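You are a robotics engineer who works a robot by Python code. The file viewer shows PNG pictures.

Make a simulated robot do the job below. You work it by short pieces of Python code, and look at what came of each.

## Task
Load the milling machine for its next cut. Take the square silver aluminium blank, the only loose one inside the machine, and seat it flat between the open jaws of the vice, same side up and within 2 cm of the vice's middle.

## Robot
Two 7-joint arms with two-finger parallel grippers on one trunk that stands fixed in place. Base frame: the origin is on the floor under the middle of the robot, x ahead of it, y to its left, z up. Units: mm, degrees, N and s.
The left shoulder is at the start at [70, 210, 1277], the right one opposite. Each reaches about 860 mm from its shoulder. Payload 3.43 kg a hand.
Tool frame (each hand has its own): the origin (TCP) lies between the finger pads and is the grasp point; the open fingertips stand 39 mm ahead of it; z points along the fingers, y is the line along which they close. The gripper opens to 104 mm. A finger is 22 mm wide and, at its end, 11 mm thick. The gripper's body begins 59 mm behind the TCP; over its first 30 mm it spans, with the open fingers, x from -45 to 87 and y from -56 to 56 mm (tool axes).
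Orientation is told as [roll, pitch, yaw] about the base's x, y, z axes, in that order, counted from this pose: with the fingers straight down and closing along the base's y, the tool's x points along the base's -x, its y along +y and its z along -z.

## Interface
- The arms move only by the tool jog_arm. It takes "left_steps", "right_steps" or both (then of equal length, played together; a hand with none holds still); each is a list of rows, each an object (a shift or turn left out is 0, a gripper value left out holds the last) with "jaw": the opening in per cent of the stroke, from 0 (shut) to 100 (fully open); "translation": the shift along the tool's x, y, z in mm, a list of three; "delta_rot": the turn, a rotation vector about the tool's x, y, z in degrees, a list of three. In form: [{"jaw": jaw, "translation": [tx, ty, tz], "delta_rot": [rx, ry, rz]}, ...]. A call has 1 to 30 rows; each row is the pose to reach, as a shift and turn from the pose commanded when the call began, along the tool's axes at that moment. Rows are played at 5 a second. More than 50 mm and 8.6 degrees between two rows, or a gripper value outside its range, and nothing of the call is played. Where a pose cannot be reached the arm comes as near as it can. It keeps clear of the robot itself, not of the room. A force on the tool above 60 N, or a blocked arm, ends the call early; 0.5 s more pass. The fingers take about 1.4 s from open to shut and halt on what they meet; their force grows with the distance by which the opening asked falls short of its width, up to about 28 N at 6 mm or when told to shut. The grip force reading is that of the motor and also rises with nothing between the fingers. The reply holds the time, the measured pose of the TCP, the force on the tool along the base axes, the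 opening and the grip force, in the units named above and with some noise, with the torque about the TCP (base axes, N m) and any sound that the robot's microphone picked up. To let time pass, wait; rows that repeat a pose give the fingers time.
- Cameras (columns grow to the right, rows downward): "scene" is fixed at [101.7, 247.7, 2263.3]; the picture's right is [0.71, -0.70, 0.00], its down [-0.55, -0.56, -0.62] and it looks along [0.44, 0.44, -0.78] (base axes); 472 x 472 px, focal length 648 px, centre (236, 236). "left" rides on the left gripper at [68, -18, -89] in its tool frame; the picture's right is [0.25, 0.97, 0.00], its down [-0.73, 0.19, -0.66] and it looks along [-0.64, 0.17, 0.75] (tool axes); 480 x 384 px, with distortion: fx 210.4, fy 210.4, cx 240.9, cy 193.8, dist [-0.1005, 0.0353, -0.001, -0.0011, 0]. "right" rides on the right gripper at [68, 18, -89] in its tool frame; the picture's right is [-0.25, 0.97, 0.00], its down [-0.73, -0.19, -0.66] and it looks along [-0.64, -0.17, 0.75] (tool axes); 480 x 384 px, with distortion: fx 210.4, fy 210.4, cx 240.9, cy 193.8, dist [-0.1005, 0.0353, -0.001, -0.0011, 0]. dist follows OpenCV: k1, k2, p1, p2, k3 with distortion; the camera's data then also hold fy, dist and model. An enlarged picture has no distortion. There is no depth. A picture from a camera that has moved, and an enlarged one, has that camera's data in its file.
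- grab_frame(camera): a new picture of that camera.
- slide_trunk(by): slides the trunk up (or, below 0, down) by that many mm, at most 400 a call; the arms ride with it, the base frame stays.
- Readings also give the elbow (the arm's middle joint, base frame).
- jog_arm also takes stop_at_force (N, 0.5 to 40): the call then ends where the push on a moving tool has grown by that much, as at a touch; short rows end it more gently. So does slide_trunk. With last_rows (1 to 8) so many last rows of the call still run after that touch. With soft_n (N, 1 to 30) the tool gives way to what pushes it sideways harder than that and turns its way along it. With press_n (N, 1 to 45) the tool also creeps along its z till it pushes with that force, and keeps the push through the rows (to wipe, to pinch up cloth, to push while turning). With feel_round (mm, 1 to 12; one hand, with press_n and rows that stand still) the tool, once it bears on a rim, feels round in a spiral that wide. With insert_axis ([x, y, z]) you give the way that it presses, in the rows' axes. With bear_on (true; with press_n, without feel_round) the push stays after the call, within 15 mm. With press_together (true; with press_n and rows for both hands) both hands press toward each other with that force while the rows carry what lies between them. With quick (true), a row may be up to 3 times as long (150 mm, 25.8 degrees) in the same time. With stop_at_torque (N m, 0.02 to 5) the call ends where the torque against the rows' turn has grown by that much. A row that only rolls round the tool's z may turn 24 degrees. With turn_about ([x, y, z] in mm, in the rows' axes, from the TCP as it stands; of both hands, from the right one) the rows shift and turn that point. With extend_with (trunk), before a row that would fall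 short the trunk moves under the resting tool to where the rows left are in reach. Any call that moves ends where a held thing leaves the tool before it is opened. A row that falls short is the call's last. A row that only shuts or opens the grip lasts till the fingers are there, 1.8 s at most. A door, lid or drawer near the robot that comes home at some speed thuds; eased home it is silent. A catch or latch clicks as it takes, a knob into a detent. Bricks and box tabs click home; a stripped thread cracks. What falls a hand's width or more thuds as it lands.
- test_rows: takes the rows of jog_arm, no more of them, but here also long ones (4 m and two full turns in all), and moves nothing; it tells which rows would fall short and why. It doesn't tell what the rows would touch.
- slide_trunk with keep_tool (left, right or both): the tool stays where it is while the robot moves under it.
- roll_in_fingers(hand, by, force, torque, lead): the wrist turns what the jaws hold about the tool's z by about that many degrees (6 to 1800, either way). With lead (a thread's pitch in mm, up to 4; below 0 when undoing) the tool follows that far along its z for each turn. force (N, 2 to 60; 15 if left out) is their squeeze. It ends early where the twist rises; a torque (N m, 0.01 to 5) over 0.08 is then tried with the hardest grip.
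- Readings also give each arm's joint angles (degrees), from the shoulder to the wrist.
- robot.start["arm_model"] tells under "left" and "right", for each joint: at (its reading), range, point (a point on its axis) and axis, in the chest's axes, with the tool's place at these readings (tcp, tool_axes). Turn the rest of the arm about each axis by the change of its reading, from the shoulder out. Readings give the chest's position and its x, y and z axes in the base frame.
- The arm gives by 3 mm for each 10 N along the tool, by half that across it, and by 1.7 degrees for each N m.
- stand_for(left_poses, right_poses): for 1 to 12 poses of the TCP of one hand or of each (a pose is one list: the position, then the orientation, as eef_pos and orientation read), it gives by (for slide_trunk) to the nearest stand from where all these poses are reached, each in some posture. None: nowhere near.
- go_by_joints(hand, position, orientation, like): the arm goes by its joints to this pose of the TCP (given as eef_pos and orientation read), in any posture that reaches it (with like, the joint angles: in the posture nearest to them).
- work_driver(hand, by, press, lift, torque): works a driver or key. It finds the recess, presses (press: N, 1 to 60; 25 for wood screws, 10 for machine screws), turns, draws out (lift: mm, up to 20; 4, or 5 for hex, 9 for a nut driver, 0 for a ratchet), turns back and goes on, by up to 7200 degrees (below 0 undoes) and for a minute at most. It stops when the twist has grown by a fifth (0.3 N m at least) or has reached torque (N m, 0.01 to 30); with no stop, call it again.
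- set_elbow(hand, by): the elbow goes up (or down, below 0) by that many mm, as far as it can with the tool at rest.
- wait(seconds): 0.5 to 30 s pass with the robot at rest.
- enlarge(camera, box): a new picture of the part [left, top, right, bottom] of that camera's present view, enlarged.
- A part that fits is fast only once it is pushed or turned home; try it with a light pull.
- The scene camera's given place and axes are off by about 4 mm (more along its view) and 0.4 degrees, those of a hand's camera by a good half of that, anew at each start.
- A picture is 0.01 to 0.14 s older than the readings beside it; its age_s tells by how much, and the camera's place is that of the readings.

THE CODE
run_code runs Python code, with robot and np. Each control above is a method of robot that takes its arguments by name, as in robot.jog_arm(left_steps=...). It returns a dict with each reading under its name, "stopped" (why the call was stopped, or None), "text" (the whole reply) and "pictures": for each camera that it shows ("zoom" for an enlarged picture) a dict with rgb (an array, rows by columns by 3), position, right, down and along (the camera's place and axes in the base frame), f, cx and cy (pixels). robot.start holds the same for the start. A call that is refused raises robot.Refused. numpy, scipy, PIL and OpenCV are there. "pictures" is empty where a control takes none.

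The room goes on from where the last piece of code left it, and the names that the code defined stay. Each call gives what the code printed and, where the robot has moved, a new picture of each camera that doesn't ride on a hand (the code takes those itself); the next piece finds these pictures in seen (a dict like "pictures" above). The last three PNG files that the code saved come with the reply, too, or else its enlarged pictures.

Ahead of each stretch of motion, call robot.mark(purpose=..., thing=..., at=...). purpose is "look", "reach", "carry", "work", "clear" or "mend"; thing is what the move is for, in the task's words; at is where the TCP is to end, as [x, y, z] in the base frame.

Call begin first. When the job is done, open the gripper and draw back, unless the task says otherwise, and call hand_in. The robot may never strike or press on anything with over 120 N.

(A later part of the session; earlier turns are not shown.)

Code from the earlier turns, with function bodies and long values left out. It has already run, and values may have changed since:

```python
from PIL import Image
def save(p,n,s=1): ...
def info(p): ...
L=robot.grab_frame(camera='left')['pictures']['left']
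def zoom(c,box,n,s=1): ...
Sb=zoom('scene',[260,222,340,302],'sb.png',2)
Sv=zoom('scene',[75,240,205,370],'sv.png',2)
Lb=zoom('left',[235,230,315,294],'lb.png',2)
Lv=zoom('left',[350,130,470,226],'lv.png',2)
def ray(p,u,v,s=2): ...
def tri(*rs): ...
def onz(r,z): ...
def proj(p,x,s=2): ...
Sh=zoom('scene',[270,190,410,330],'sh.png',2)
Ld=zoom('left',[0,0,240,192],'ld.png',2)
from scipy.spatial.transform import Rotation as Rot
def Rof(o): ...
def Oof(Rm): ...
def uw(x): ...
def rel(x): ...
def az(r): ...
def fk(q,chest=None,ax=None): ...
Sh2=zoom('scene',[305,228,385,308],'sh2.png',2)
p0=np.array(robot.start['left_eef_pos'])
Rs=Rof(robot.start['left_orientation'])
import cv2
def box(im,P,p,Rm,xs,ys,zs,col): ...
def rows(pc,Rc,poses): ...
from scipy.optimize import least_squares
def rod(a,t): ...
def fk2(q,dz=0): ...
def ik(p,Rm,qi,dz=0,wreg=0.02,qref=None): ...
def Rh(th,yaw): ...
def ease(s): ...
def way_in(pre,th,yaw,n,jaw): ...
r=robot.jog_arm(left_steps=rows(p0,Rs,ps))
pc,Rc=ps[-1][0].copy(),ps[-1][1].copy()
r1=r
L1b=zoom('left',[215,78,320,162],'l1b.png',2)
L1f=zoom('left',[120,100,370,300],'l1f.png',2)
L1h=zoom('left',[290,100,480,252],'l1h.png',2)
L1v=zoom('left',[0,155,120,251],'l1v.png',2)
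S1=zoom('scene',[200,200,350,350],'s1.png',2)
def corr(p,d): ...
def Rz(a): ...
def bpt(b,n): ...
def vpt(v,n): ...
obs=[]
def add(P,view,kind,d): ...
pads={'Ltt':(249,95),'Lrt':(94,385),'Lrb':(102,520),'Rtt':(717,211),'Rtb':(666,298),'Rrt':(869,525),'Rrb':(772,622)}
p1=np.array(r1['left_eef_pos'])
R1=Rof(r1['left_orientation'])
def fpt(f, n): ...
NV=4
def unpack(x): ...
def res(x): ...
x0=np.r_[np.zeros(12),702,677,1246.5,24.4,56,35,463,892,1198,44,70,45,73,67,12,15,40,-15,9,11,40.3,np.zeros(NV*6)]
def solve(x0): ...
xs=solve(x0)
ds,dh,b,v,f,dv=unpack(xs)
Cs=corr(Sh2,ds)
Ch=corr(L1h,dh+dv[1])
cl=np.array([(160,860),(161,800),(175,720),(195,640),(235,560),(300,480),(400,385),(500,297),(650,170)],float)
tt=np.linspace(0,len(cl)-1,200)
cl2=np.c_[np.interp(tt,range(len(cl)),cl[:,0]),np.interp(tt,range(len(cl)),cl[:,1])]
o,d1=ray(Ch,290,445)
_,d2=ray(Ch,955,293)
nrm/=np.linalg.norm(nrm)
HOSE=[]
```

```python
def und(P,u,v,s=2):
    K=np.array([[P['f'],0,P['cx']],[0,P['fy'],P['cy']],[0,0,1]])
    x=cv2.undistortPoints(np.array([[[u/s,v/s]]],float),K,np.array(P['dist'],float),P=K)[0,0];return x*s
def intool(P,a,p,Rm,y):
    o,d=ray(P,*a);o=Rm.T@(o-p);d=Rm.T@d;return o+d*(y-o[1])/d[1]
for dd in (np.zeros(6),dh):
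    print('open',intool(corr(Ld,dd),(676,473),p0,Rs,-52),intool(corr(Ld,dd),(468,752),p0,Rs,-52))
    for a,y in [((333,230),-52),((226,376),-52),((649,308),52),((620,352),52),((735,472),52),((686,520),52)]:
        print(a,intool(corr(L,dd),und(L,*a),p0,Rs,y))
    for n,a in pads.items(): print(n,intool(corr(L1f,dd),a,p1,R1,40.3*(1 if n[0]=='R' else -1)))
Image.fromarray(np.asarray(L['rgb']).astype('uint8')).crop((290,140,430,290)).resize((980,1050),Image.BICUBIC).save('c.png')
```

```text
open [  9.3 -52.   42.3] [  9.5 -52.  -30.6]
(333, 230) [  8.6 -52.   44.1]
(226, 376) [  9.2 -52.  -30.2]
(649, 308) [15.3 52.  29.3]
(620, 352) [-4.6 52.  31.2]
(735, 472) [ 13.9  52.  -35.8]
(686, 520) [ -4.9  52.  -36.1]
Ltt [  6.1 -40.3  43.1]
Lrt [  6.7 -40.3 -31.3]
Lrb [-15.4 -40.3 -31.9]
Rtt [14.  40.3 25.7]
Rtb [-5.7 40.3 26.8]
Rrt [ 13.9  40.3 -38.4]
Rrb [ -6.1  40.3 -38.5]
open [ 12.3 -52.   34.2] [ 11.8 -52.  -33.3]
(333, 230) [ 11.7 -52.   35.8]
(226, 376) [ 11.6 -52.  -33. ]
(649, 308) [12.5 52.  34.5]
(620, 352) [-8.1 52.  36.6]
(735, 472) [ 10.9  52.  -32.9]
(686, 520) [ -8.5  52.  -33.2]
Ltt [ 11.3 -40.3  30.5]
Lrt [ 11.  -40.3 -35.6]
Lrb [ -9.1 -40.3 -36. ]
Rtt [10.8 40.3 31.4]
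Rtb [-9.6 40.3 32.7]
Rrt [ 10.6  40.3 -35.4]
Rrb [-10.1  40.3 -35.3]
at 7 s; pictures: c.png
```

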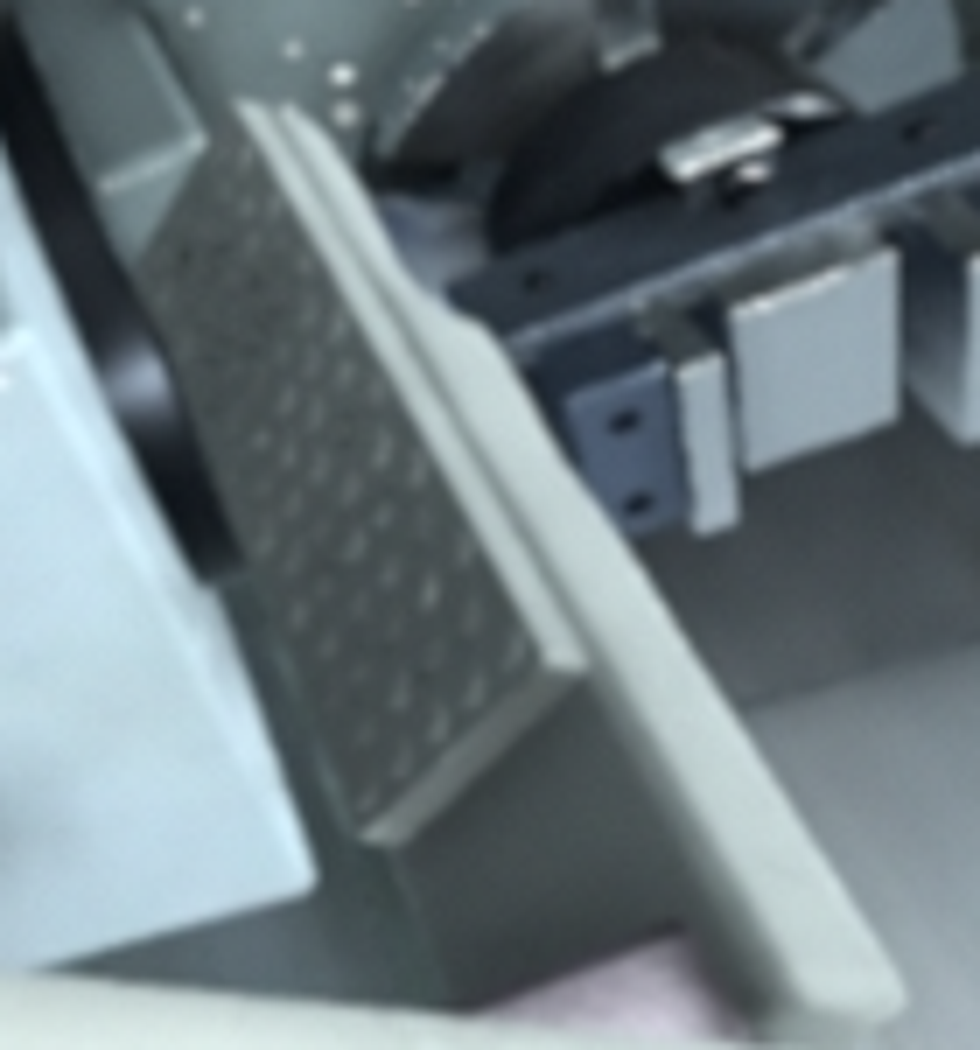

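```python
PO={0:(p0,Rs,52.0),1:(p1,R1,40.3)}
add(Ld,0,'f',{'Ltt':(676,473),'Lrt':(468,752)})
add(L,0,'f',{k:und(L,*a) for k,a in {'Rtt':(647.7,308.6),'Rtb':(618.6,357.7),'Rrt':(736.6,470.9),'Rrb':(683.4,519.4)}.items()})
def fpt(f,n,view): # f: length,hw tip,hw rear,delta, per view(ztip,half)
    p,Rm,_=PO[view];zt_,h=f[4+2*view:6+2*view]
    return p+Rm@np.array([(f[1] if n[1]=='t' else f[2])*(1 if n[2]=='t' else -1),h*(1 if n[0]=='R' else -1),zt_ if n[1]=='t' else zt_-f[0]])
def unpack(x): return x[:6],x[6:12],x[12:18],x[18:28],x[28:36],x[36:].reshape(NV,6)
def res(x):
    ds,dh,b,v,f,dv=unpack(x);o=[]
    for P,view,kind,n,a in obs:
        C=corr(P,ds) if view<0 else corr(P,dh+(dv[view] if kind!='f' else 0))
        X={'b':lambda:bpt(b,n),'v':lambda:vpt(v,n),'f':lambda:fpt(f,n,view)}[kind]()
        o+=list((proj(C,X)-a)/(1.2 if kind!='f' else 2.5))
    o+=list(ds/[4,4,7,.4,.4,.4])+list(dh/[2.2,2.2,3.5,.25,.25,.25])+list((dv/[.5,.5,.5,.1,.1,.1]).ravel())
    o+=[(f[5]-52-f[3])/.5,(f[7]-40.3-f[3])/.5,f[3]/1.0,(f[4]-38)/1.5]
    return np.array(o)
xs=solve(np.r_[xs[:28],69,10,10,0,38,52,35,40.3,np.zeros(NV*6)]);ds,dh,b,v,f,dv=unpack(xs)
bc=b[:3].copy();bf=Rz(b[3])[:,0];bl=Rz(b[3])[:,1]
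Cs=corr(Sh2,ds);Ch=corr(L1h,dh+dv[1])
o,d1=ray(Ch,290,445);_,d2=ray(Ch,955,293);nrm=np.cross(d1,d2);nrm/=np.linalg.norm(nrm)
HOSE=[]
for a in cl2:
    oo,d=ray(Cs,*a);HOSE.append(oo+d*((o-oo)@nrm)/(d@nrm))
HOSE=np.array(HOSE);print([rel(h) for h in HOSE[::40]])
im=cv2.resize(np.asarray(S1['rgb']).astype('uint8'),None,fx=2,fy=2)
box(im,corr(S1,ds),p1,R1,(-26,26),(-56,56),(-59,-100),(255,0,0))
box(im,corr(S1,ds),p1,R1,(-11,11),(41,52),(f[6],-35),(0,255,0))
Image.fromarray(im).save('s1o.png')
def boxd(X,p,Rm,lo,hi):
    l=(X-p)@Rm;return np.linalg.norm(np.maximum(0,np.maximum(lo-l,l-hi)),axis=1).min()
for th in (52,56,60):
  for yaw,lat in ((24.5,0),(22,2),(20,2),(19,3),(17,2)):
    Rg=Rh(th,yaw);pg=bc+bf*8+bl*lat+[0,0,29]-Rg[:,2]*31
    dmin=boxd(HOSE,pg,Rg,np.array([-26,-56,-100]),np.array([26,56,-59]))-6.8
    Rv=Rh(th,v[3]);pv=v[:3]+Rv@Rg.T@(pg-bc)
    t=robot.test_rows(left_steps=rows(pc,Rc,[(pg,Rg,70),(pg+[0,0,25]+bl*10,Rg,50),(pv+[0,0,60],Rv,50),(pv,Rv,50)]))['text']
    print(th,yaw,lat,pg,round(dmin,1),t[:130])
```

```text
[-0.27  2.64  3.84 -0.02  0.44 -0.27] +- [2.79 2.87 3.37 0.13 0.13 0.11]
[-2.4  -0.09  1.87  0.31 -0.06 -0.12] +- [0.21 0.86 2.12 0.09 0.09 0.1 ]
[ 712.12  675.36 1234.83   24.5    56.43   37.32] +- [1.61 0.72 2.27 0.15 0.23 0.21]
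[ 462.73  880.08 1202.26   45.04   71.28   43.29   75.5    64.5    11.48
   14.77] +- [1.29 1.23 2.27 0.12 0.39 0.25 0.29 0.27 0.11 0.19]
[68.43 10.4  10.33  0.5  37.23 52.83 33.87 40.59] +- [1.11 0.29 0.24 0.71 1.12 0.79 1.13 0.63]
[[ 0.07  0.1  -0.2   0.04  0.04 -0.01]
 [ 0.05 -0.02  0.19  0.02 -0.03  0.02]
 [ 0.    0.    0.    0.    0.    0.  ]
 [ 0.    0.    0.    0.    0.    0.  ]] +- 
rms 0.5618464056771688
[array([-87.9, -59.1,  44.5]), array([-90.9, -57.7,  77.5]), array([-93. , -59.1, 114.8]), array([-92.5, -67.2, 150.1]), array([-89.3, -83.2, 188.4])]
52 24.5 0 [ 697.2  668.5 1282.9] -5.2 every row is in reach
52 22 2 [ 695.9  671.3 1282.9] 1.1 every row is in reach
52 20 2 [ 695.6  672.1 1282.9] 4.4 left hand would fall short: row 2 (row 2: joint 3 at its end (1 is at the shoulder); short by 13.0 mm and 0.0 degrees; another pos
52 19 3 [ 695.1  673.5 1282.9] 7.0 left hand would fall short: row 2 (row 2: joint 3 at its end (1 is at the shoulder); short by 19.0 mm and 0.0 degrees; another pos
52 17 2 [ 695.2  673.4 1282.9] 9.2 every row is in reach
56 24.5 0 [ 696.   668.  1281.2] -5.2 every row is in reach
56 22 2 [ 694.7  670.9 1281.2] 1.1 every row is in reach
56 20 2 [ 694.4  671.7 1281.2] 4.4 every row is in reach
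56 19 3 [ 693.9  673.  1281.2] 7.0 every row is in reach
56 17 2 [ 694.   673.  1281.2] 9.1 every row is in reach
60 24.5 0 [ 695.   667.5 1279.3] -5.2 every row is in reach
60 22 2 [ 693.7  670.4 1279.3] 1.1 every row is in reach
60 20 2 [ 693.3  671.3 1279.3] 4.4 every row is in reach
60 19 3 [ 692.8  672.7 1279.3] 7.0 every row is in reach
60 17 2 [ 692.9  672.6 1279.3] 9.1 every row is in reach
at 7 s; pictures: scene, s1o.png
```

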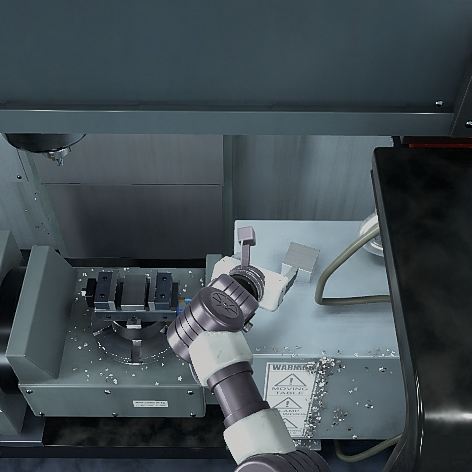

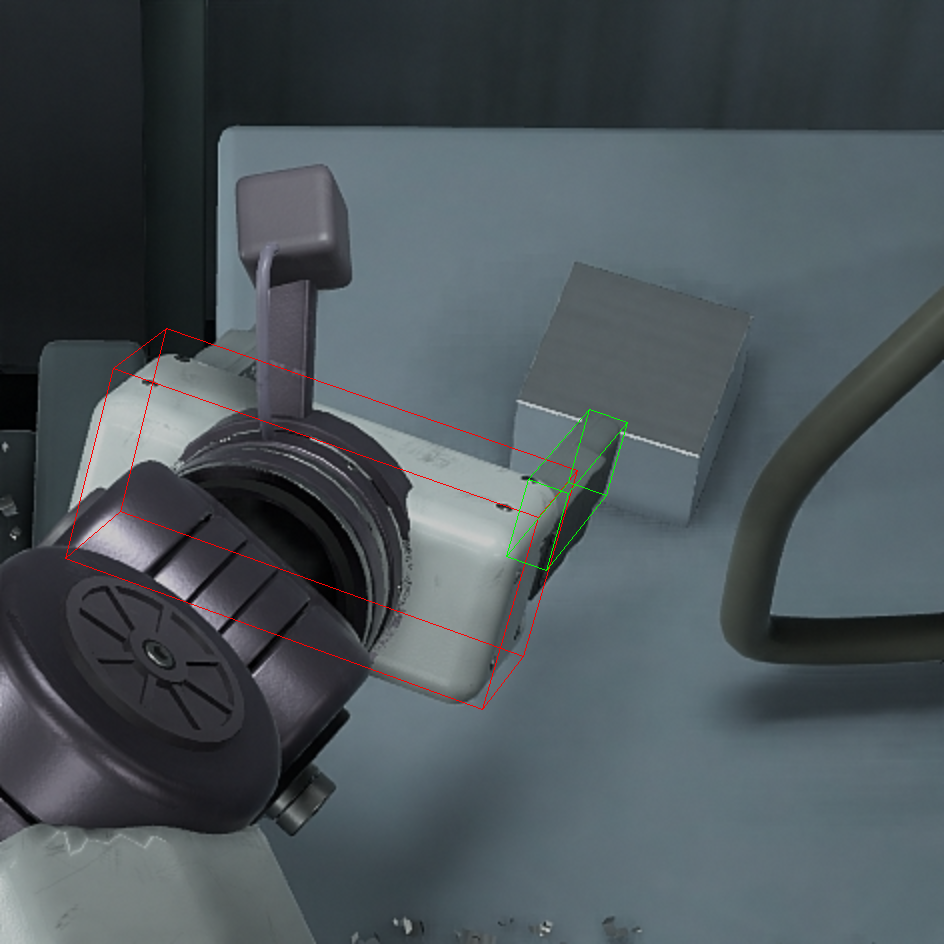

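```python
TH=57;YG=19.5
Rg=Rh(TH,YG);pg=bc+bf*11+bl*1.5+[0,0,28.5]-Rg[:,2]*30
def slerp(Ra,Rb,s): return Ra@Rot.from_rotvec(Rot.from_matrix(Ra.T@Rb).as_rotvec()*s).as_matrix()
d=pg-p1;yl=Rg[:,1];dl=yl*(d@yl);df=d-dl
ps=[];n=11
for i in range(1,n+1):
    e=ease(i/n);e2=np.sin(min(1,e/0.75)*np.pi/2)
    ps.append((p1+df*e+dl*e2,slerp(R1,Rg,e2),76-5*e2))
    p,Rm,_=ps[-1]
    print(rel(p+Rm@[-10.5,38,34]),round(boxd(HOSE,p,Rm,np.array([-26,-56,-100]),np.array([26,56,-30]))-6.8,1))
print(robot.test_rows(left_steps=rows(p1,R1,ps))['text'])
robot.mark(purpose='reach',thing='aluminium blank',at=pg.tolist())
r2=robot.jog_arm(left_steps=rows(p1,R1,ps));print(pg,r2['text'])
p2=np.array(r2['left_eef_pos']);R2=Rof(r2['left_orientation'])
L2=zoom('left',[120,90,370,290],'l2.png',2)
S2=zoom('scene',[230,215,350,335],'s2.png',2)
```

```text
[-93.3  -2.5 101.1] 53.5
[-87.   -6.6  95.7] 46.0
[-77.7 -12.4  87.7] 35.1
[-66.  -19.1  77.7] 22.7
[-52.9 -25.4  66.5] 12.8
[-39.2 -30.4  54.9] 7.0
[-25.8 -33.3  43.6] 5.1
[-13.6 -34.5  33.3] 4.9
[ -3.7 -35.4  25.1] 4.9
[  2.9 -35.9  19.5] 4.9
[  5.3 -36.1  17.5] 4.9
every row is in reach
[ 697.8  672.9 1279.7] time_s: 10.0
left_eef_pos: [699.0, 671.3, 1278.5]
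left_orientation: [0.1, 57.0, -160.6]
left_force: [0.3, -0.4, -0.4]
left_moment: [-0.02, -0.02, 0.01]
left_width: 74.7
left_grip_force: 0.1
left_joint angles: [116.8, 32.5, 116.2, 27.4, 49.7, 4.0, 35.8]
left_elbow: [328.0, 422.5, 1391.1]
right_eef_pos: [310.5, 10.9, 1553.5]
right_orientation: [0.0, 0.2, 0.1]
right_force: [0.4, 0.0, -0.2]
right_moment: [0.02, 0.0, 0.0]
right_width: 104.2
right_grip_force: 0.1
right_joint angles: [165.5, 4.4, -121.9, 65.2, 36.4, 115.1, -89.3]
right_elbow: [173.4, -212.5, 1617.6]
left joints allow a turn about the tool's z of: [360.0, -160.0]
trunk travel left (down, up): [-772.0, 168.0]
chest position: [3.9, 2.7, 1276.1]
chest axes: [[1.0, 0.0, -0.0035], [0.0, 1.0, -0.0019], [0.0035, 0.0019, 1.0]]
(384, 480, 3)
{'position': [656.6, 676.6, 1384.6], 'right': [0.4507, -0.8671, 0.2118], 'down': [-0.8317, -0.4942, -0.2532], 'along': [0.3242, -0.062, -0.9439], 'f': 382.4, 'cx': 231.0, 'cy': 198.9, 'age_s': 0.045}
(472, 472, 3)
{'position': [101.7, 247.7, 2263.3], 'right': [0.7105, -0.7037, 0.0], 'down': [-0.5511, -0.5564, -0.6219], 'along': [0.4376, 0.4419, -0.7831], 'f': 2550.4, 'cx': 23.6, 'cy': 82.6, 'age_s': 0.091}
at 10 s; pictures: scene, l2.png, s2.png
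```

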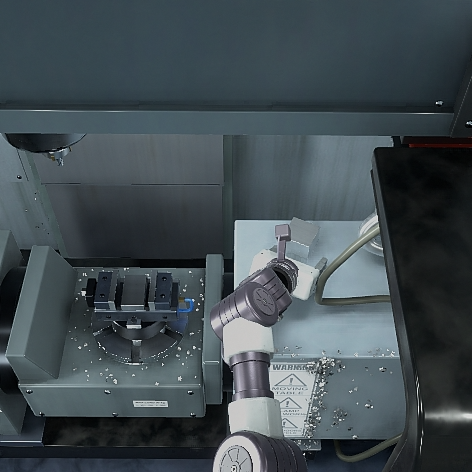

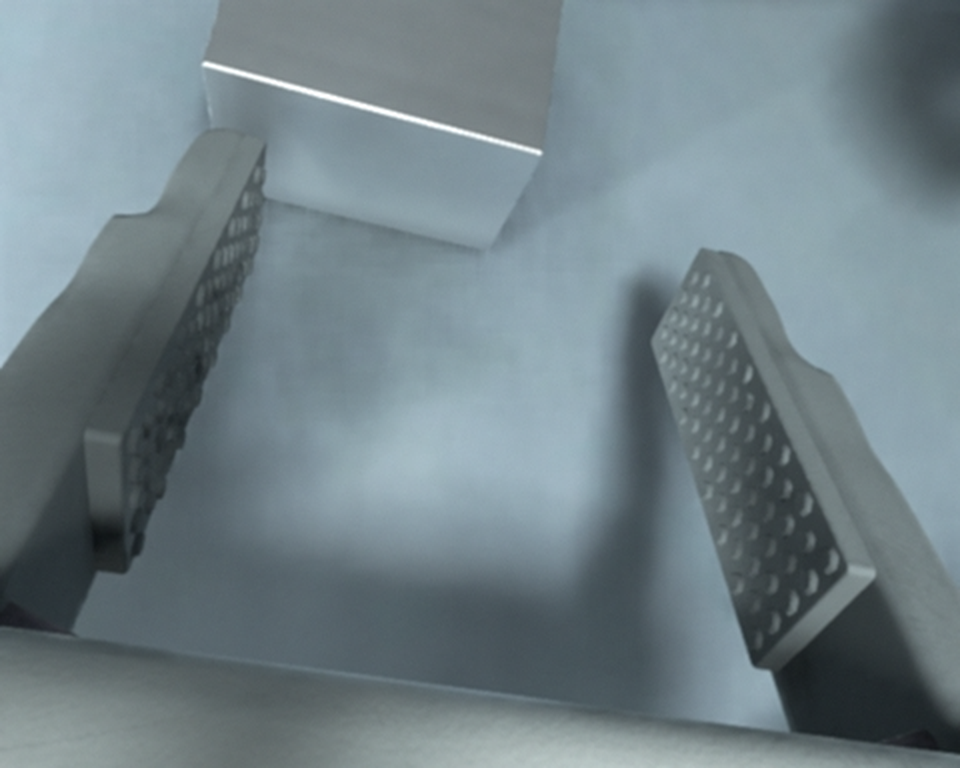

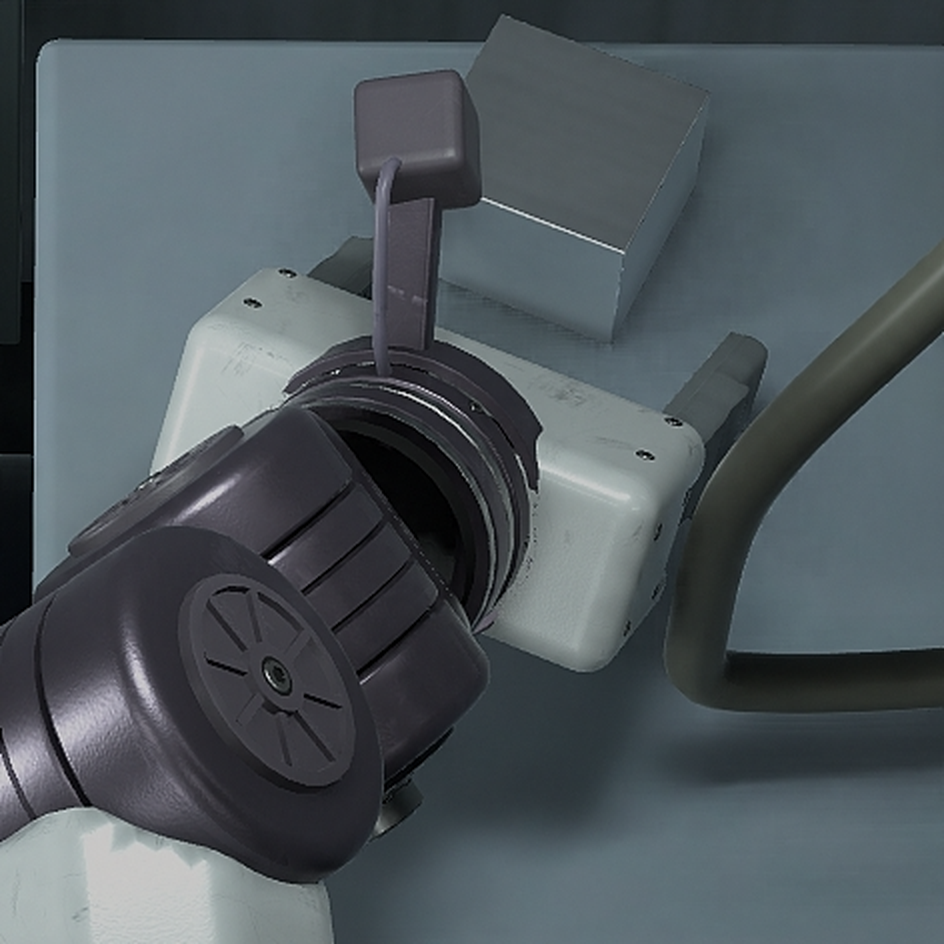

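```python
L2a=robot.grab_frame(camera='left')['pictures']['left'];save(L2a,'l2a.png',2)
L2b=zoom('left',[135,30,305,166],'l2b.png',2)
S2b=zoom('scene',[262,205,342,285],'s2b.png',2)
C=corr(S2,ds);zt=bc[2]+b[5]
c=[onz(ray(C,*a),zt) for a in [(623,252),(711,93),(502,15)]]
cen=(c[0]+c[2])/2;print(cen,rel(cen),[ (np.linalg.norm(c[i+1]-c[i]),np.degrees(np.arctan2(*(c[i+1]-c[i])[1::-1]))) for i in (0,1)])
print('back edge',uw(onz(ray(C,400,42),bc[2])),uw(cen),uw(c[2]))
print(R2.T@(cen-p2))
```

```text
(384, 480, 3)
{'position': [656.6, 676.6, 1384.6], 'right': [0.4507, -0.8671, 0.2118], 'down': [-0.8317, -0.4942, -0.2532], 'along': [0.3242, -0.062, -0.9439], 'f': 551.6, 'cx': 298.2, 'cy': 456.9, 'age_s': 0.045}
(472, 472, 3)
{'position': [101.7, 247.7, 2263.3], 'right': [0.7105, -0.7037, 0.0], 'down': [-0.5511, -0.5564, -0.6219], 'along': [0.4376, 0.4419, -0.7831], 'f': 3825.6, 'cx': -153.4, 'cy': 182.9, 'age_s': 0.091}
[ 758.3  715.8 1272.1] [58.8 17.7 37.3] [(np.float64(56.38489010763214), np.float64(18.266359846531852)), (np.float64(56.76708430185055), np.float64(108.95962539440428))]
back edge [  -0.1 1102.  1234.8] [  35.1 1042.2 1272.1] [  22.4 1079.9 1272.1]
[ 33.2 -22.4  62.8]
at 10 s; pictures: l2a.png, l2b.png, s2b.png
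```

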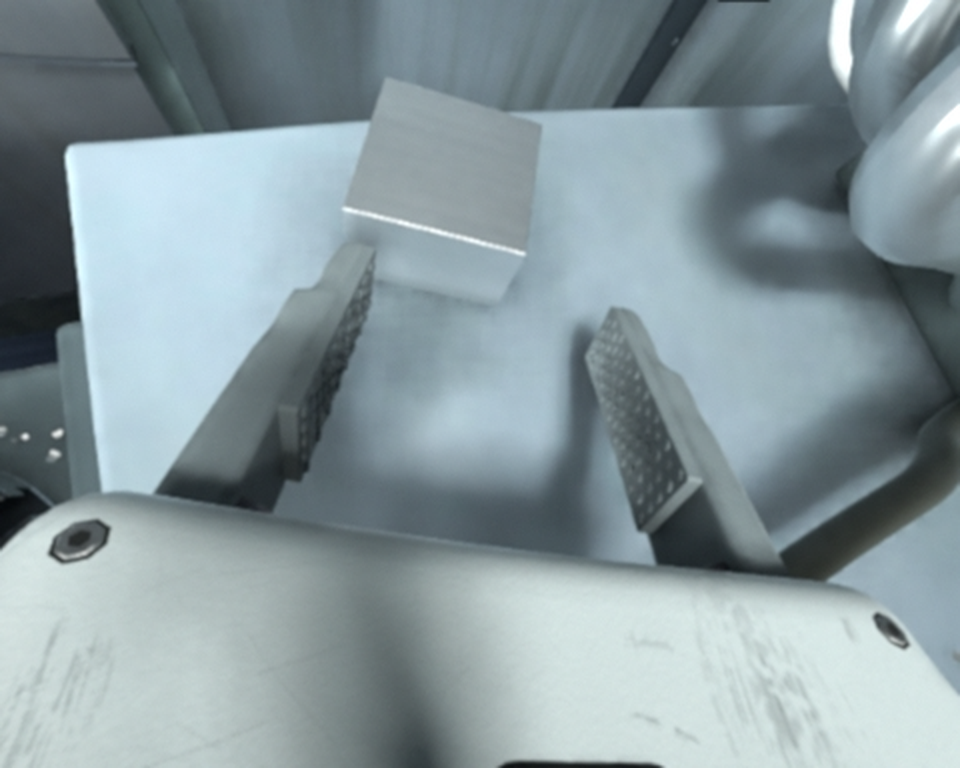

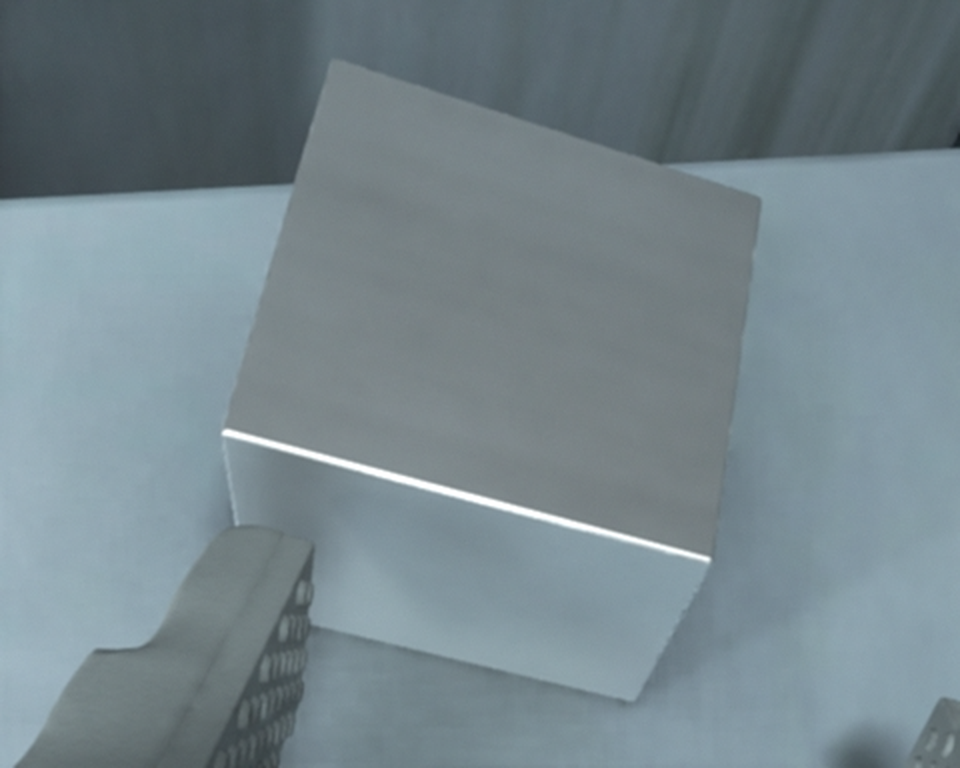

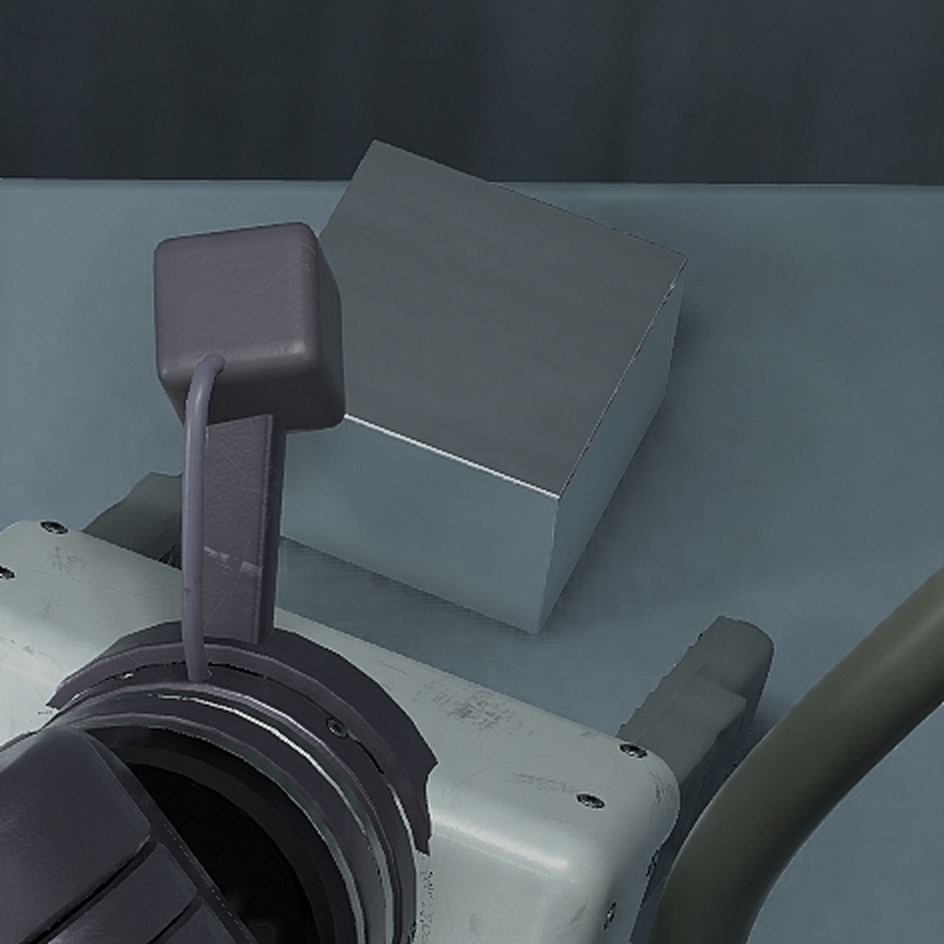

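```python
add(L2b,2,'c',dict(tfl=(222,431),tfr=(711,559),bfr=(635,702),tbl=(333,59),tbr=(762,198)))
add(S2b,-1,'c',dict(tfr=(559,497),bfr=(539,634),tbl=(376,140),tbr=(688,258)))
PO[2]=(p2,R2,37.35)
add(L2,2,'f',{'Ltt':(266,142),'Lrt':(123,437),'Lrb':(128,571),'Rtt':(703,249),'Rtb':(651,341),'Rrt':(850,568),'Rrb':(754,665)})
def unpack(x): return x[:6],x[6:12],x[12:18],x[18:28],x[28:40],x[40:43],x[43:].reshape(NV,6)
def res(x):
    ds,dh,b,v,f,c,dv=unpack(x);o=[];b2=np.r_[c[:2],b[2],c[2],b[4:]]
    for P,view,kind,n,a in obs:
        C=corr(P,ds) if view<0 else corr(P,dh+(dv[view] if kind!='f' else 0))
        X={'b':lambda:bpt(b,n),'c':lambda:bpt(b2,n),'v':lambda:vpt(v,n),'f':lambda:fpt(f,n,view)}[kind]()
        o+=list((proj(C,X)-a)/(1.2 if kind!='f' else 2.5))
    o+=list(ds/[4,4,7,.4,.4,.4])+list(dh/[2.2,2.2,3.5,.25,.25,.25])+list((dv/[.5,.5,.5,.1,.1,.1]).ravel())
    o+=[(f[5+2*k]-PO[k][2]-f[3])/.5 for k in PO]+[f[3]/1.0,(f[4]-38)/1.5,(f[10]-30)/20,(f[11]-28)/20]
    return np.array(o)
xs=solve(np.r_[xs[:36],33,37.5,30,28,758,716,18.6,np.zeros(NV*6)]);ds,dh,b,v,f,c,dv=unpack(xs)
bc2=np.r_[c[:2],b[2]];bf2=Rz(c[2])[:,0];bl2=Rz(c[2])[:,1]
for th in (62,66,70,74):
  for yaw in (19,24,29):
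    out=[]
    for al in (-15,-8,0,8,15):
        Rg=Rh(th,yaw);pg=bc2+Rz(yaw)[:,0]*al+[0,0,30]-Rg[:,2]*30
        t=robot.test_rows(left_steps=rows(p2,R2,[(pg,Rg,70)]))['text']
        q,e=ik(pg-(p2-fk2(np.array(r2['left_joint angles']))[0]),Rg,np.array(r2['left_joint angles']),0,0.01)
        out.append((al,'ok' if t.startswith('every') else t[t.find('short by'):][:17],round(float(e),1),round(float(q[3]))))
    print(th,yaw,out)
```

```text
[ 0.25  2.29  6.22 -0.03  0.38 -0.28] +- [2.64 2.68 2.8  0.12 0.12 0.09]
[-1.98  0.76 -0.05  0.31 -0.09 -0.12] +- [0.19 0.8  2.07 0.08 0.08 0.08]
[ 709.52  674.84 1238.32   24.51   56.11   37.18] +- [1.34 0.51 2.   0.14 0.17 0.17]
[ 461.44  878.66 1205.68   45.06   70.95   43.09   75.17   64.2    11.43
   14.7 ] +- [1.23 0.97 2.08 0.11 0.36 0.23 0.24 0.24 0.1  0.19]
[69.36 10.58 10.54  0.98 36.61 53.1  33.23 40.9  31.12 38.83 30.   28.  ] +- [ 1.06  0.25  0.21  0.66  1.03  0.77  1.04  0.62  1.04  0.58 20.   20.  ]
[755.53 714.72  18.96] +- [1.41 0.59 0.14]
[[ 0.19  0.18 -0.11  0.02  0.07 -0.02]
 [-0.12  0.22 -0.3   0.01 -0.05  0.01]
 [ 0.24 -0.08  0.47  0.01  0.    0.02]
 [ 0.    0.    0.    0.    0.    0.  ]] +- 
rms 0.7212072984060325
62 19 [(-15, 'ok', 5.6, 15), (-8, 'ok', 10.6, 15), (0, 'short by 10.0 mm ', 16.3, 15), (8, 'short by 18.0 mm ', 22.1, 14), (15, 'short by 42.0 mm ', 27.2, 14)]
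62 24 [(-15, 'ok', 0.0, 16), (-8, 'ok', 2.7, 14), (0, 'ok', 8.8, 14), (8, 'short by 29.0 mm ', 15.0, 14), (15, 'short by 21.0 mm ', 20.5, 14)]
62 29 [(-15, 'ok', 0.0, 24), (-8, 'ok', 0.0, 16), (0, 'ok', 3.0, 14), (8, 'short by 20.0 mm ', 9.5, 13), (15, 'short by 31.0 mm ', 15.3, 13)]
66 19 [(-15, 'ok', 0.0, 15), (-8, 'ok', 3.2, 14), (0, 'ok', 8.9, 14), (8, 'short by 9.0 mm a', 14.8, 14), (15, 'short by 18.0 mm ', 20.0, 13)]
66 24 [(-15, 'ok', 0.0, 29), (-8, 'ok', 0.0, 19), (0, 'ok', 0.9, 14), (8, 'ok', 7.2, 13), (15, 'short by 11.0 mm ', 12.8, 13)]
66 29 [(-15, 'ok', 0.0, 36), (-8, 'ok', 0.0, 30), (0, 'ok', 0.0, 19), (8, 'ok', 1.3, 13), (15, 'short by 18.0 mm ', 7.2, 13)]
70 19 [(-15, 'ok', 0.0, 28), (-8, 'ok', 0.0, 17), (0, 'ok', 2.3, 13), (8, 'ok', 8.2, 13), (15, 'short by 8.0 mm a', 13.5, 13)]
70 24 [(-15, 'ok', 0.0, 38), (-8, 'ok', 0.0, 32), (0, 'ok', 0.0, 23), (8, 'ok', 0.1, 13), (15, 'ok', 5.8, 13)]
70 29 [(-15, 'ok', 0.0, 43), (-8, 'ok', 0.0, 39), (0, 'ok', 0.0, 32), (8, 'ok', 0.0, 23), (15, 'ok', 0.0, 13)]
74 19 [(-15, 'ok', 0.0, 36), (-8, 'ok', 0.0, 30), (0, 'ok', 0.0, 21), (8, 'ok', 2.4, 12), (15, 'ok', 7.7, 12)]
74 24 [(-15, 'ok', 0.0, 43), (-8, 'ok', 0.0, 39), (0, 'ok', 0.0, 33), (8, 'ok', 0.0, 25), (15, 'ok', 0.0, 13)]
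74 29 [(-15, 'ok', 0.0, 48), (-8, 'ok', 0.0, 44), (0, 'ok', 0.0, 39), (8, 'ok', 0.0, 33), (15, 'ok', 0.0, 25)]
at 10 s; pictures: scene
```

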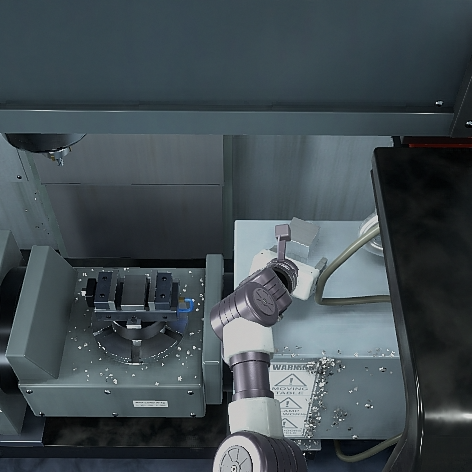

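```python
TH=72;YG=22.5;TZ=28
Rg=Rh(TH,YG);tipg=bc2+Rz(YG)[:,0]*5+[0,0,29.3];pg=tipg-Rg[:,2]*TZ
def rel2(x): d=x-bc2;return np.array([d@bf2,d@bl2,d[2]])
tip2=p2+R2[:,2]*TZ;print(rel2(tip2))
tipm=bc2+bf2*(rel2(tip2)[0]-4)+bl2*(-2)+[0,0,30];Rm_=Rh(60,20.5)
ps=[];n=8
for i in range(1,n+1):
    e=ease(i/n);Rm=slerp(R2,Rm_,e);ps.append((tip2+(tipm-tip2)*e-Rm[:,2]*TZ,Rm,71+29*e))
    print(rel2(ps[-1][0]+Rm@[10.5,-37-15*e,31+7*e]),round(boxd(HOSE,ps[-1][0],Rm,np.array([-26,-56,-100]),np.array([26,56,-59]))-6.8,1),round(boxd(HOSE,ps[-1][0],Rm,np.array([-12,0,-59]),np.array([12,37+15*e+17,30]))-6.8,1))
Rv=Rh(TH,v[3]);pv=v[:3]+Rv@Rg.T@(pg-bc2)
print(robot.test_rows(left_steps=rows(p2,R2,ps+[(pg,Rg,100),(pg+[-15,0,25],Rg,50),(pv+[0,0,60],Rv,50),(pv,Rv,50)]))['text'])
robot.mark(purpose='mend',thing='aluminium blank',at=ps[-1][0].tolist())
r3=robot.jog_arm(left_steps=rows(p2,R2,ps),stop_at_force=6);print(ps[-1][0],r3['text'])
p3=np.array(r3['left_eef_pos']);R3=Rof(r3['left_orientation'])
L3=zoom('left',[100,30,400,270],'l3.png',2)
```

```text
[-44.1 -22.6  24.9]
[-36.1  16.   32.1] 4.1 12.2
[-36.   20.1  32.3] 6.2 12.1
[-35.9  25.8  32.6] 9.2 12.0
[-35.8  32.4  33. ] 12.6 12.0
[-35.7  39.   33.4] 16.0 12.0
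[-35.6  44.7  33.7] 19.0 12.1
[-35.6  48.8  34. ] 21.2 12.3
[-35.6  50.4  34.1] 22.0 12.3
every row is in reach
[ 688.   688.7 1282.3] time_s: 12.0
left_eef_pos: [686.9, 689.6, 1283.8]
left_orientation: [0.2, 59.9, -159.6]
left_force: [1.3, -0.2, -0.8]
left_moment: [-0.02, -0.02, 0.0]
left_width: 102.5
left_grip_force: 0.0
left_joint angles: [117.8, 32.3, 114.3, 32.2, 48.7, -1.3, 33.6]
left_elbow: [329.6, 421.7, 1398.8]
right_eef_pos: [309.3, 12.8, 1553.9]
right_orientation: [0.0, 0.2, 0.1]
right_force: [-0.6, 0.2, -0.4]
right_moment: [-0.03, -0.01, 0.02]
right_width: 104.2
right_grip_force: 0.1
right_joint angles: [165.5, 4.4, -121.9, 65.2, 36.5, 115.1, -89.3]
right_elbow: [173.4, -212.5, 1617.6]
left joints allow a turn about the tool's z of: [360.0, -170.0]
trunk travel left (down, up): [-772.0, 168.0]
chest position: [3.2, 2.3, 1276.8]
chest axes: [[1.0, 0.0, -0.0034], [0.0, 1.0, -0.0023], [0.0034, 0.0023, 1.0]]
(384, 480, 3)
{'position': [639.7, 691.4, 1387.1], 'right': [0.4535, -0.8637, 0.2199], 'down': [-0.8102, -0.5023, -0.302], 'along': [0.3713, -0.0412, -0.9276], 'f': 313.3, 'cx': 224.2, 'cy': 262.5, 'age_s': 0.048}
at 12 s; pictures: scene, l3.png
```

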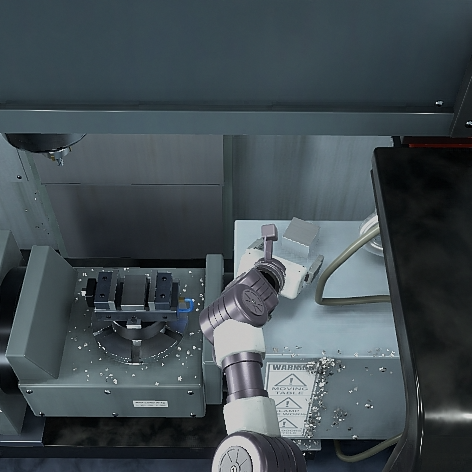

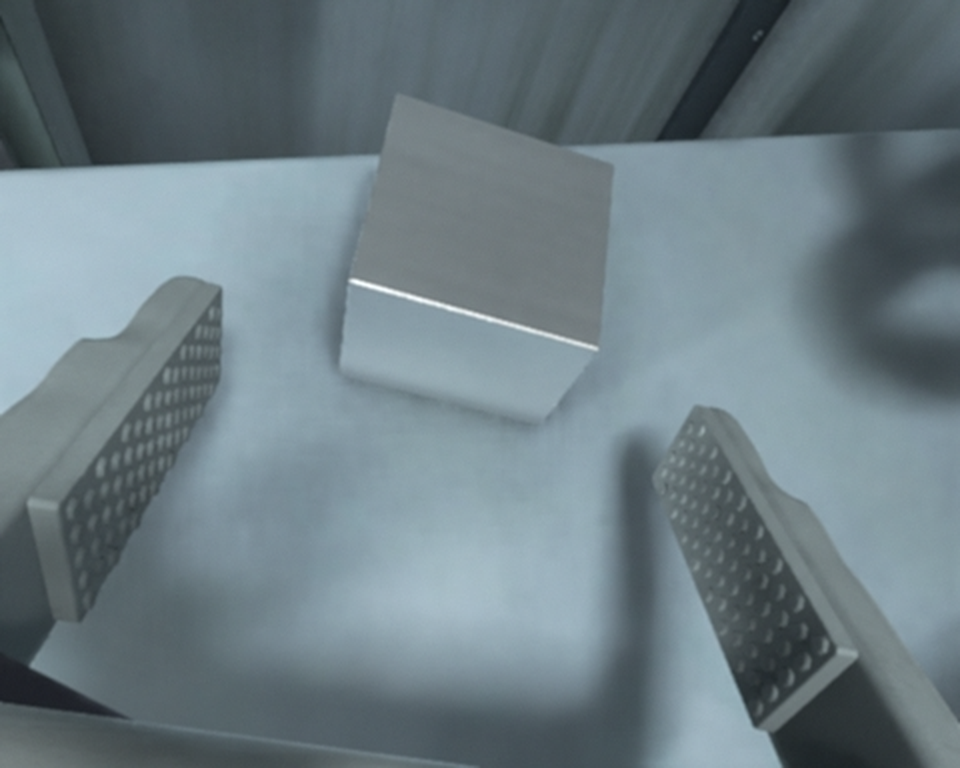

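```python
b2=np.r_[c[:2],b[2],c[2],b[4:]]
o3=dict(tfl=(350,281),tfr=(599,349),bfl=(340,371),bfr=(542,423),tbl=(397,94),tbr=(614,163))
err=max(np.linalg.norm(proj(corr(L3,dh),bpt(b2,k))-a) for k,a in o3.items());print(err)
assert err<12
tip3=p3+R3[:,2]*TZ
ps=[];n=14
for i in range(1,n+1):
    s=i/n;e=.5*s+.5*ease(s);Rm=slerp(R3,Rg,e);ps.append((tip3+(tipg-tip3)*e-Rm[:,2]*TZ,Rm,100))
print(robot.test_rows(left_steps=rows(p3,R3,ps))['text'])
robot.mark(purpose='reach',thing='aluminium blank',at=pg.tolist())
r4=robot.jog_arm(left_steps=rows(p3,R3,ps),stop_at_force=6);print(pg,r4['text'])
p4=np.array(r4['left_eef_pos']);R4=Rof(r4['left_orientation'])
L4=zoom('left',[100,30,400,270],'l4.png',2)
print(rel2(p4+R4@[-10.5,0,TZ]));print({k:proj(corr(L4,dh),bpt(b2,k)) for k in o3})
```

```text
4.678811516008561
every row is in reach
[ 735.5  706.4 1276.3] time_s: 15.6
left_eef_pos: [735.4, 709.0, 1274.4]
left_orientation: [0.6, 72.1, -156.6]
left_force: [-0.3, -0.7, 0.0]
left_moment: [-0.05, 0.04, 0.01]
left_width: 102.5
left_grip_force: 0.0
left_joint angles: [105.6, 39.9, 136.7, 12.1, 31.0, 3.6, 30.0]
left_elbow: [328.0, 452.2, 1327.3]
right_eef_pos: [309.0, 12.9, 1554.1]
right_orientation: [0.0, 0.2, 0.1]
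right_force: [-0.7, -0.2, 1.5]
right_moment: [0.01, 0.0, 0.03]
right_width: 104.2
right_grip_force: 0.1
right_joint angles: [165.6, 4.4, -121.9, 65.1, 36.3, 115.2, -89.4]
right_elbow: [172.4, -212.2, 1617.1]
left joints allow a turn about the tool's z of: [200.0, -150.0]
trunk travel left (down, up): [-772.0, 168.0]
chest position: [3.0, 2.5, 1276.5]
chest axes: [[1.0, 0.0001, -0.0033], [-0.0001, 1.0, -0.0025], [0.0033, 0.0025, 1.0]]
(384, 480, 3)
{'position': [669.4, 699.6, 1366.9], 'right': [0.4448, -0.8617, 0.2445], 'down': [-0.709, -0.5055, -0.4917], 'along': [0.5474, 0.0454, -0.8357], 'f': 313.3, 'cx': 224.2, 'cy': 262.5, 'age_s': 0.038}
[ 2.5  2.7 17.5]
{'tfl': array([295.5, 480.2]), 'tfr': array([603.9, 561.1]), 'bfl': array([288.5, 574.9]), 'bfr': array([530.9, 633.5]), 'tbl': array([366.5, 274.7]), 'tbr': array([606.4, 349.2])}
at 16 s; pictures: scene, l4.png
```

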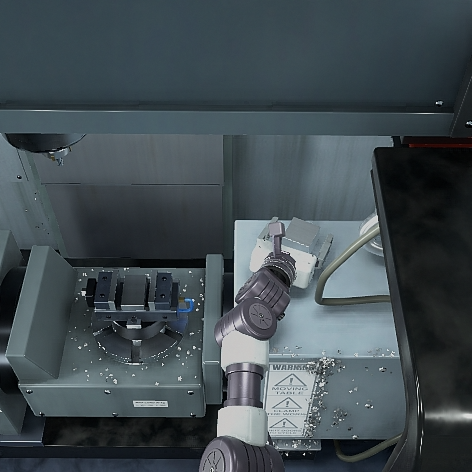

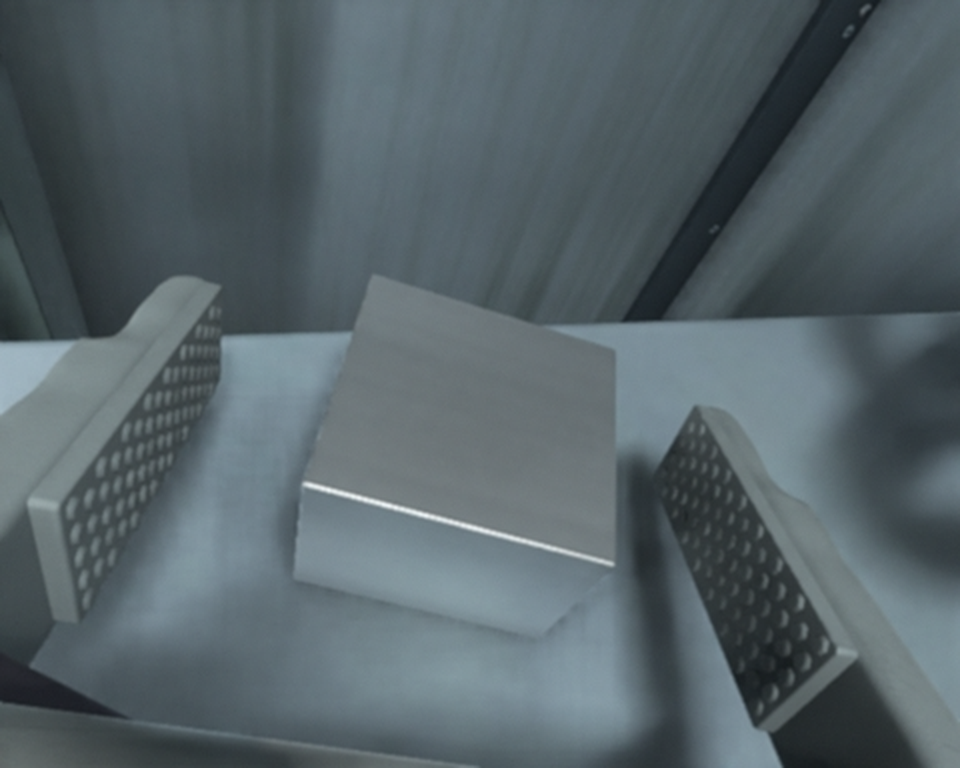

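```python
NV=8
add(L3,3,'c',o3)
add(L4,4,'c',dict(tfl=(304,484),tfr=(614,564),bfl=(296,579),bfr=(539,636),tbl=(373,275),tbr=(616,351)))
add(L4,4,'f',{'Ltt':(222,287),'Lrt':(59,505),'Lrb':(78,620),'Rtt':(697,405),'Rtb':(654,478),'Rrt':(838,650),'Rrb':(756,724)})
PO[4]=(p4,R4,51.25);FI={0:0,1:1,2:2,4:3,5:4}
def fpt(f,n,view):
    p,Rm,_=PO[view];k=FI[view];zt_,h=f[4+2*k:6+2*k]
    return p+Rm@np.array([(f[1] if n[1]=='t' else f[2])*(1 if n[2]=='t' else -1),h*(1 if n[0]=='R' else -1),zt_ if n[1]=='t' else zt_-f[0]])
def unpack(x): return x[:6],x[6:12],x[12:18],x[18:28],x[28:42],x[42:45],x[45:51],x[51:].reshape(NV,6)
def hpt(h,b,n,p,Rm): # held blank: h = bottom centre in tool frame, rotvec from nominal
    Rb=Rot.from_rotvec(np.radians(h[3:])).as_matrix()@Rh(72,0).T
    return p+Rm@(h[:3]+Rb@bpt(np.r_[0,0,0,0,b[4:]],n))
def res(x):
    ds,dh,b,v,f,c,h,dv=unpack(x);o=[];b2=np.r_[c[:2],b[2],c[2],b[4:]]
    for P,view,kind,n,a in obs:
        C=corr(P,ds) if view<0 else corr(P,dh+(dv[view] if kind not in 'fh' else 0))
        X={'b':lambda:bpt(b,n),'c':lambda:bpt(b2,n),'v':lambda:vpt(v,n),'f':lambda:fpt(f,n,view),'h':lambda:hpt(h,b,n,*PO[view][:2])}[kind]()
        o+=list((proj(C,X)-a)/(1.2 if kind!='f' else 2.0))
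    o+=list(ds/[4,4,7,.4,.4,.4])+list(dh/[2.2,2.2,3.5,.25,.25,.25])+list((dv/[.6,.6,.6,.12,.12,.12]).ravel())
    o+=[(f[5+2*FI[k]]-PO[k][2]-f[3])/.5 for k in PO if k in FI]+[f[3]/1.0,(f[4]-38)/1.5,(f[12]-30)/20,(f[13]-28)/20]+list(h/100)
    return np.array(o)
xs=solve(np.r_[xs[:38],36,52,28,28,c,-30,0,30,0,0,0,np.zeros(NV*6)]);ds,dh,b,v,f,c,h,dv=unpack(xs)
bc2=np.r_[c[:2],b[2]];bf2=Rz(c[2])[:,0];bl2=Rz(c[2])[:,1]
def truepose(P,k,p,Rm):
    A=corr(P,dh);Bc=corr(P,dh+dv[k]);MA=np.array([A['right'],A['down'],A['along']]).T;MB=np.array([Bc['right'],Bc['down'],Bc['along']]).T
    D=MB@np.linalg.inv(MA);return Bc['position']+D@(p-A['position']),D@Rm
pt,Rt=truepose(L4,4,p4,R4);print(rel2(pt+Rt@[-11,0,28]),rel2(pt+Rt@[-11,0,32]),Oof(Rt))
```

```text
[ 0.04  1.73  4.46 -0.03  0.34 -0.27] +- [2.63 2.67 2.42 0.12 0.12 0.09]
[-2.09  1.21 -3.28  0.27 -0.26 -0.12] +- [0.18 0.67 1.59 0.08 0.08 0.06]
[ 707.39  674.35 1241.7    24.52   56.01   37.06] +- [1.14 0.44 1.49 0.13 0.15 0.15]
[ 459.67  877.87 1209.08   45.06   70.85   43.02   75.07   64.09   11.42
   14.69] +- [1.05 0.92 1.64 0.1  0.35 0.23 0.24 0.23 0.1  0.19]
[70.94 10.89 10.79  2.18 36.82 54.58 33.37 41.96 31.26 39.83 36.35 53.81
 30.   28.  ] +- [ 0.85  0.19  0.16  0.57  0.98  0.64  0.97  0.51  0.97  0.47  0.99  0.63
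 20.   20.  ]
[753.28 714.17  19.01] +- [1.2  0.49 0.12]
[-0.  0. -0. -0. -0. -0.] +- [100. 100. 100. 100. 100. 100.]
[[ 0.61  0.29 -0.14  0.03  0.22 -0.01]
 [ 0.27  0.72 -0.33  0.01  0.08 -0.01]
 [ 0.74  0.52  0.26  0.02  0.08 -0.02]
 [ 0.17 -0.03  0.26 -0.08 -0.02  0.06]
 [-0.73 -0.78  0.32  0.04 -0.07  0.02]
 [ 0.    0.    0.    0.    0.    0.  ]
 [ 0.    0.    0.    0.    0.    0.  ]
 [ 0.    0.    0.    0.    0.    0.  ]] +- 
rms 1.143283249186021
[ 5.4  3.5 13.6] [ 9.2  3.7 12.4] [   0.4   72.1 -156.8]
at 16 s; pictures: none, as the robot has not moved
```

```python
dlt=-bl2*3.3+np.array([0,0,5.5])-bf2*1.0
ps=[(p4+dlt*ease(min(1,i/4)),R4,j) for i,j in zip(range(1,9),(92,84,76,68,61,55,50,0))]
print(robot.test_rows(left_steps=rows(p4,R4,ps))['text'])
robot.mark(purpose='reach',thing='aluminium blank',at=(p4+dlt).tolist())
r5=robot.jog_arm(left_steps=rows(p4,R4,ps));print(p4+dlt,r5['text'])
p5=np.array(r5['left_eef_pos']);R5=Rof(r5['left_orientation'])
L5=zoom('left',[140,115,350,283],'l5.png',2)
S5=zoom('scene',[255,205,335,285],'s5.png',2)
```

```text
every row is in reach
[ 735.5  705.6 1279.9] time_s: 18.9
left_eef_pos: [737.8, 703.8, 1281.1]
left_orientation: [0.7, 72.1, -156.9]
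left_force: [0.8, 1.0, 1.1]
left_mean force: [0.03, 0.23, 0.6]
left_moment: [-0.01, -0.08, -0.02]
left_width: 56.7
left_grip_force: 25.6
left_joint angles: [107.6, 37.2, 127.5, 16.3, 32.6, -1.6, 36.0]
left_elbow: [332.2, 445.1, 1341.5]
right_eef_pos: [309.4, 12.7, 1553.9]
right_orientation: [0.0, 0.2, 0.1]
right_force: [-0.3, 0.1, 0.4]
right_mean force: [0.07, -0.23, -0.23]
right_moment: [-0.01, -0.02, 0.0]
right_width: 104.2
right_grip_force: 0.1
right_joint angles: [165.6, 4.4, -122.0, 65.3, 36.5, 115.1, -89.3]
right_elbow: [172.4, -212.2, 1617.1]
left joints allow a turn about the tool's z of: [360.0, -150.0]
trunk travel left (down, up): [-772.0, 168.0]
chest position: [3.3, 2.3, 1277.0]
chest axes: [[1.0, 0.0, -0.0035], [0.0, 1.0, -0.0023], [0.0035, 0.0023, 1.0]]
(384, 480, 3)
{'position': [669.7, 695.6, 1373.2], 'right': [0.4433, -0.8625, 0.244], 'down': [-0.71, -0.504, -0.4919], 'along': [0.5473, 0.0448, -0.8357], 'f': 461.4, 'cx': 229.7, 'cy': 179.3, 'age_s': 0.044}
(472, 472, 3)
{'position': [101.7, 247.7, 2263.3], 'right': [0.7105, -0.7037, 0.0], 'down': [-0.5511, -0.5564, -0.6219], 'along': [0.4376, 0.4419, -0.7831], 'f': 3825.6, 'cx': -112.1, 'cy': 182.9, 'age_s': 0.09}
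at 19 s; pictures: scene, l5.png, s5.png
```

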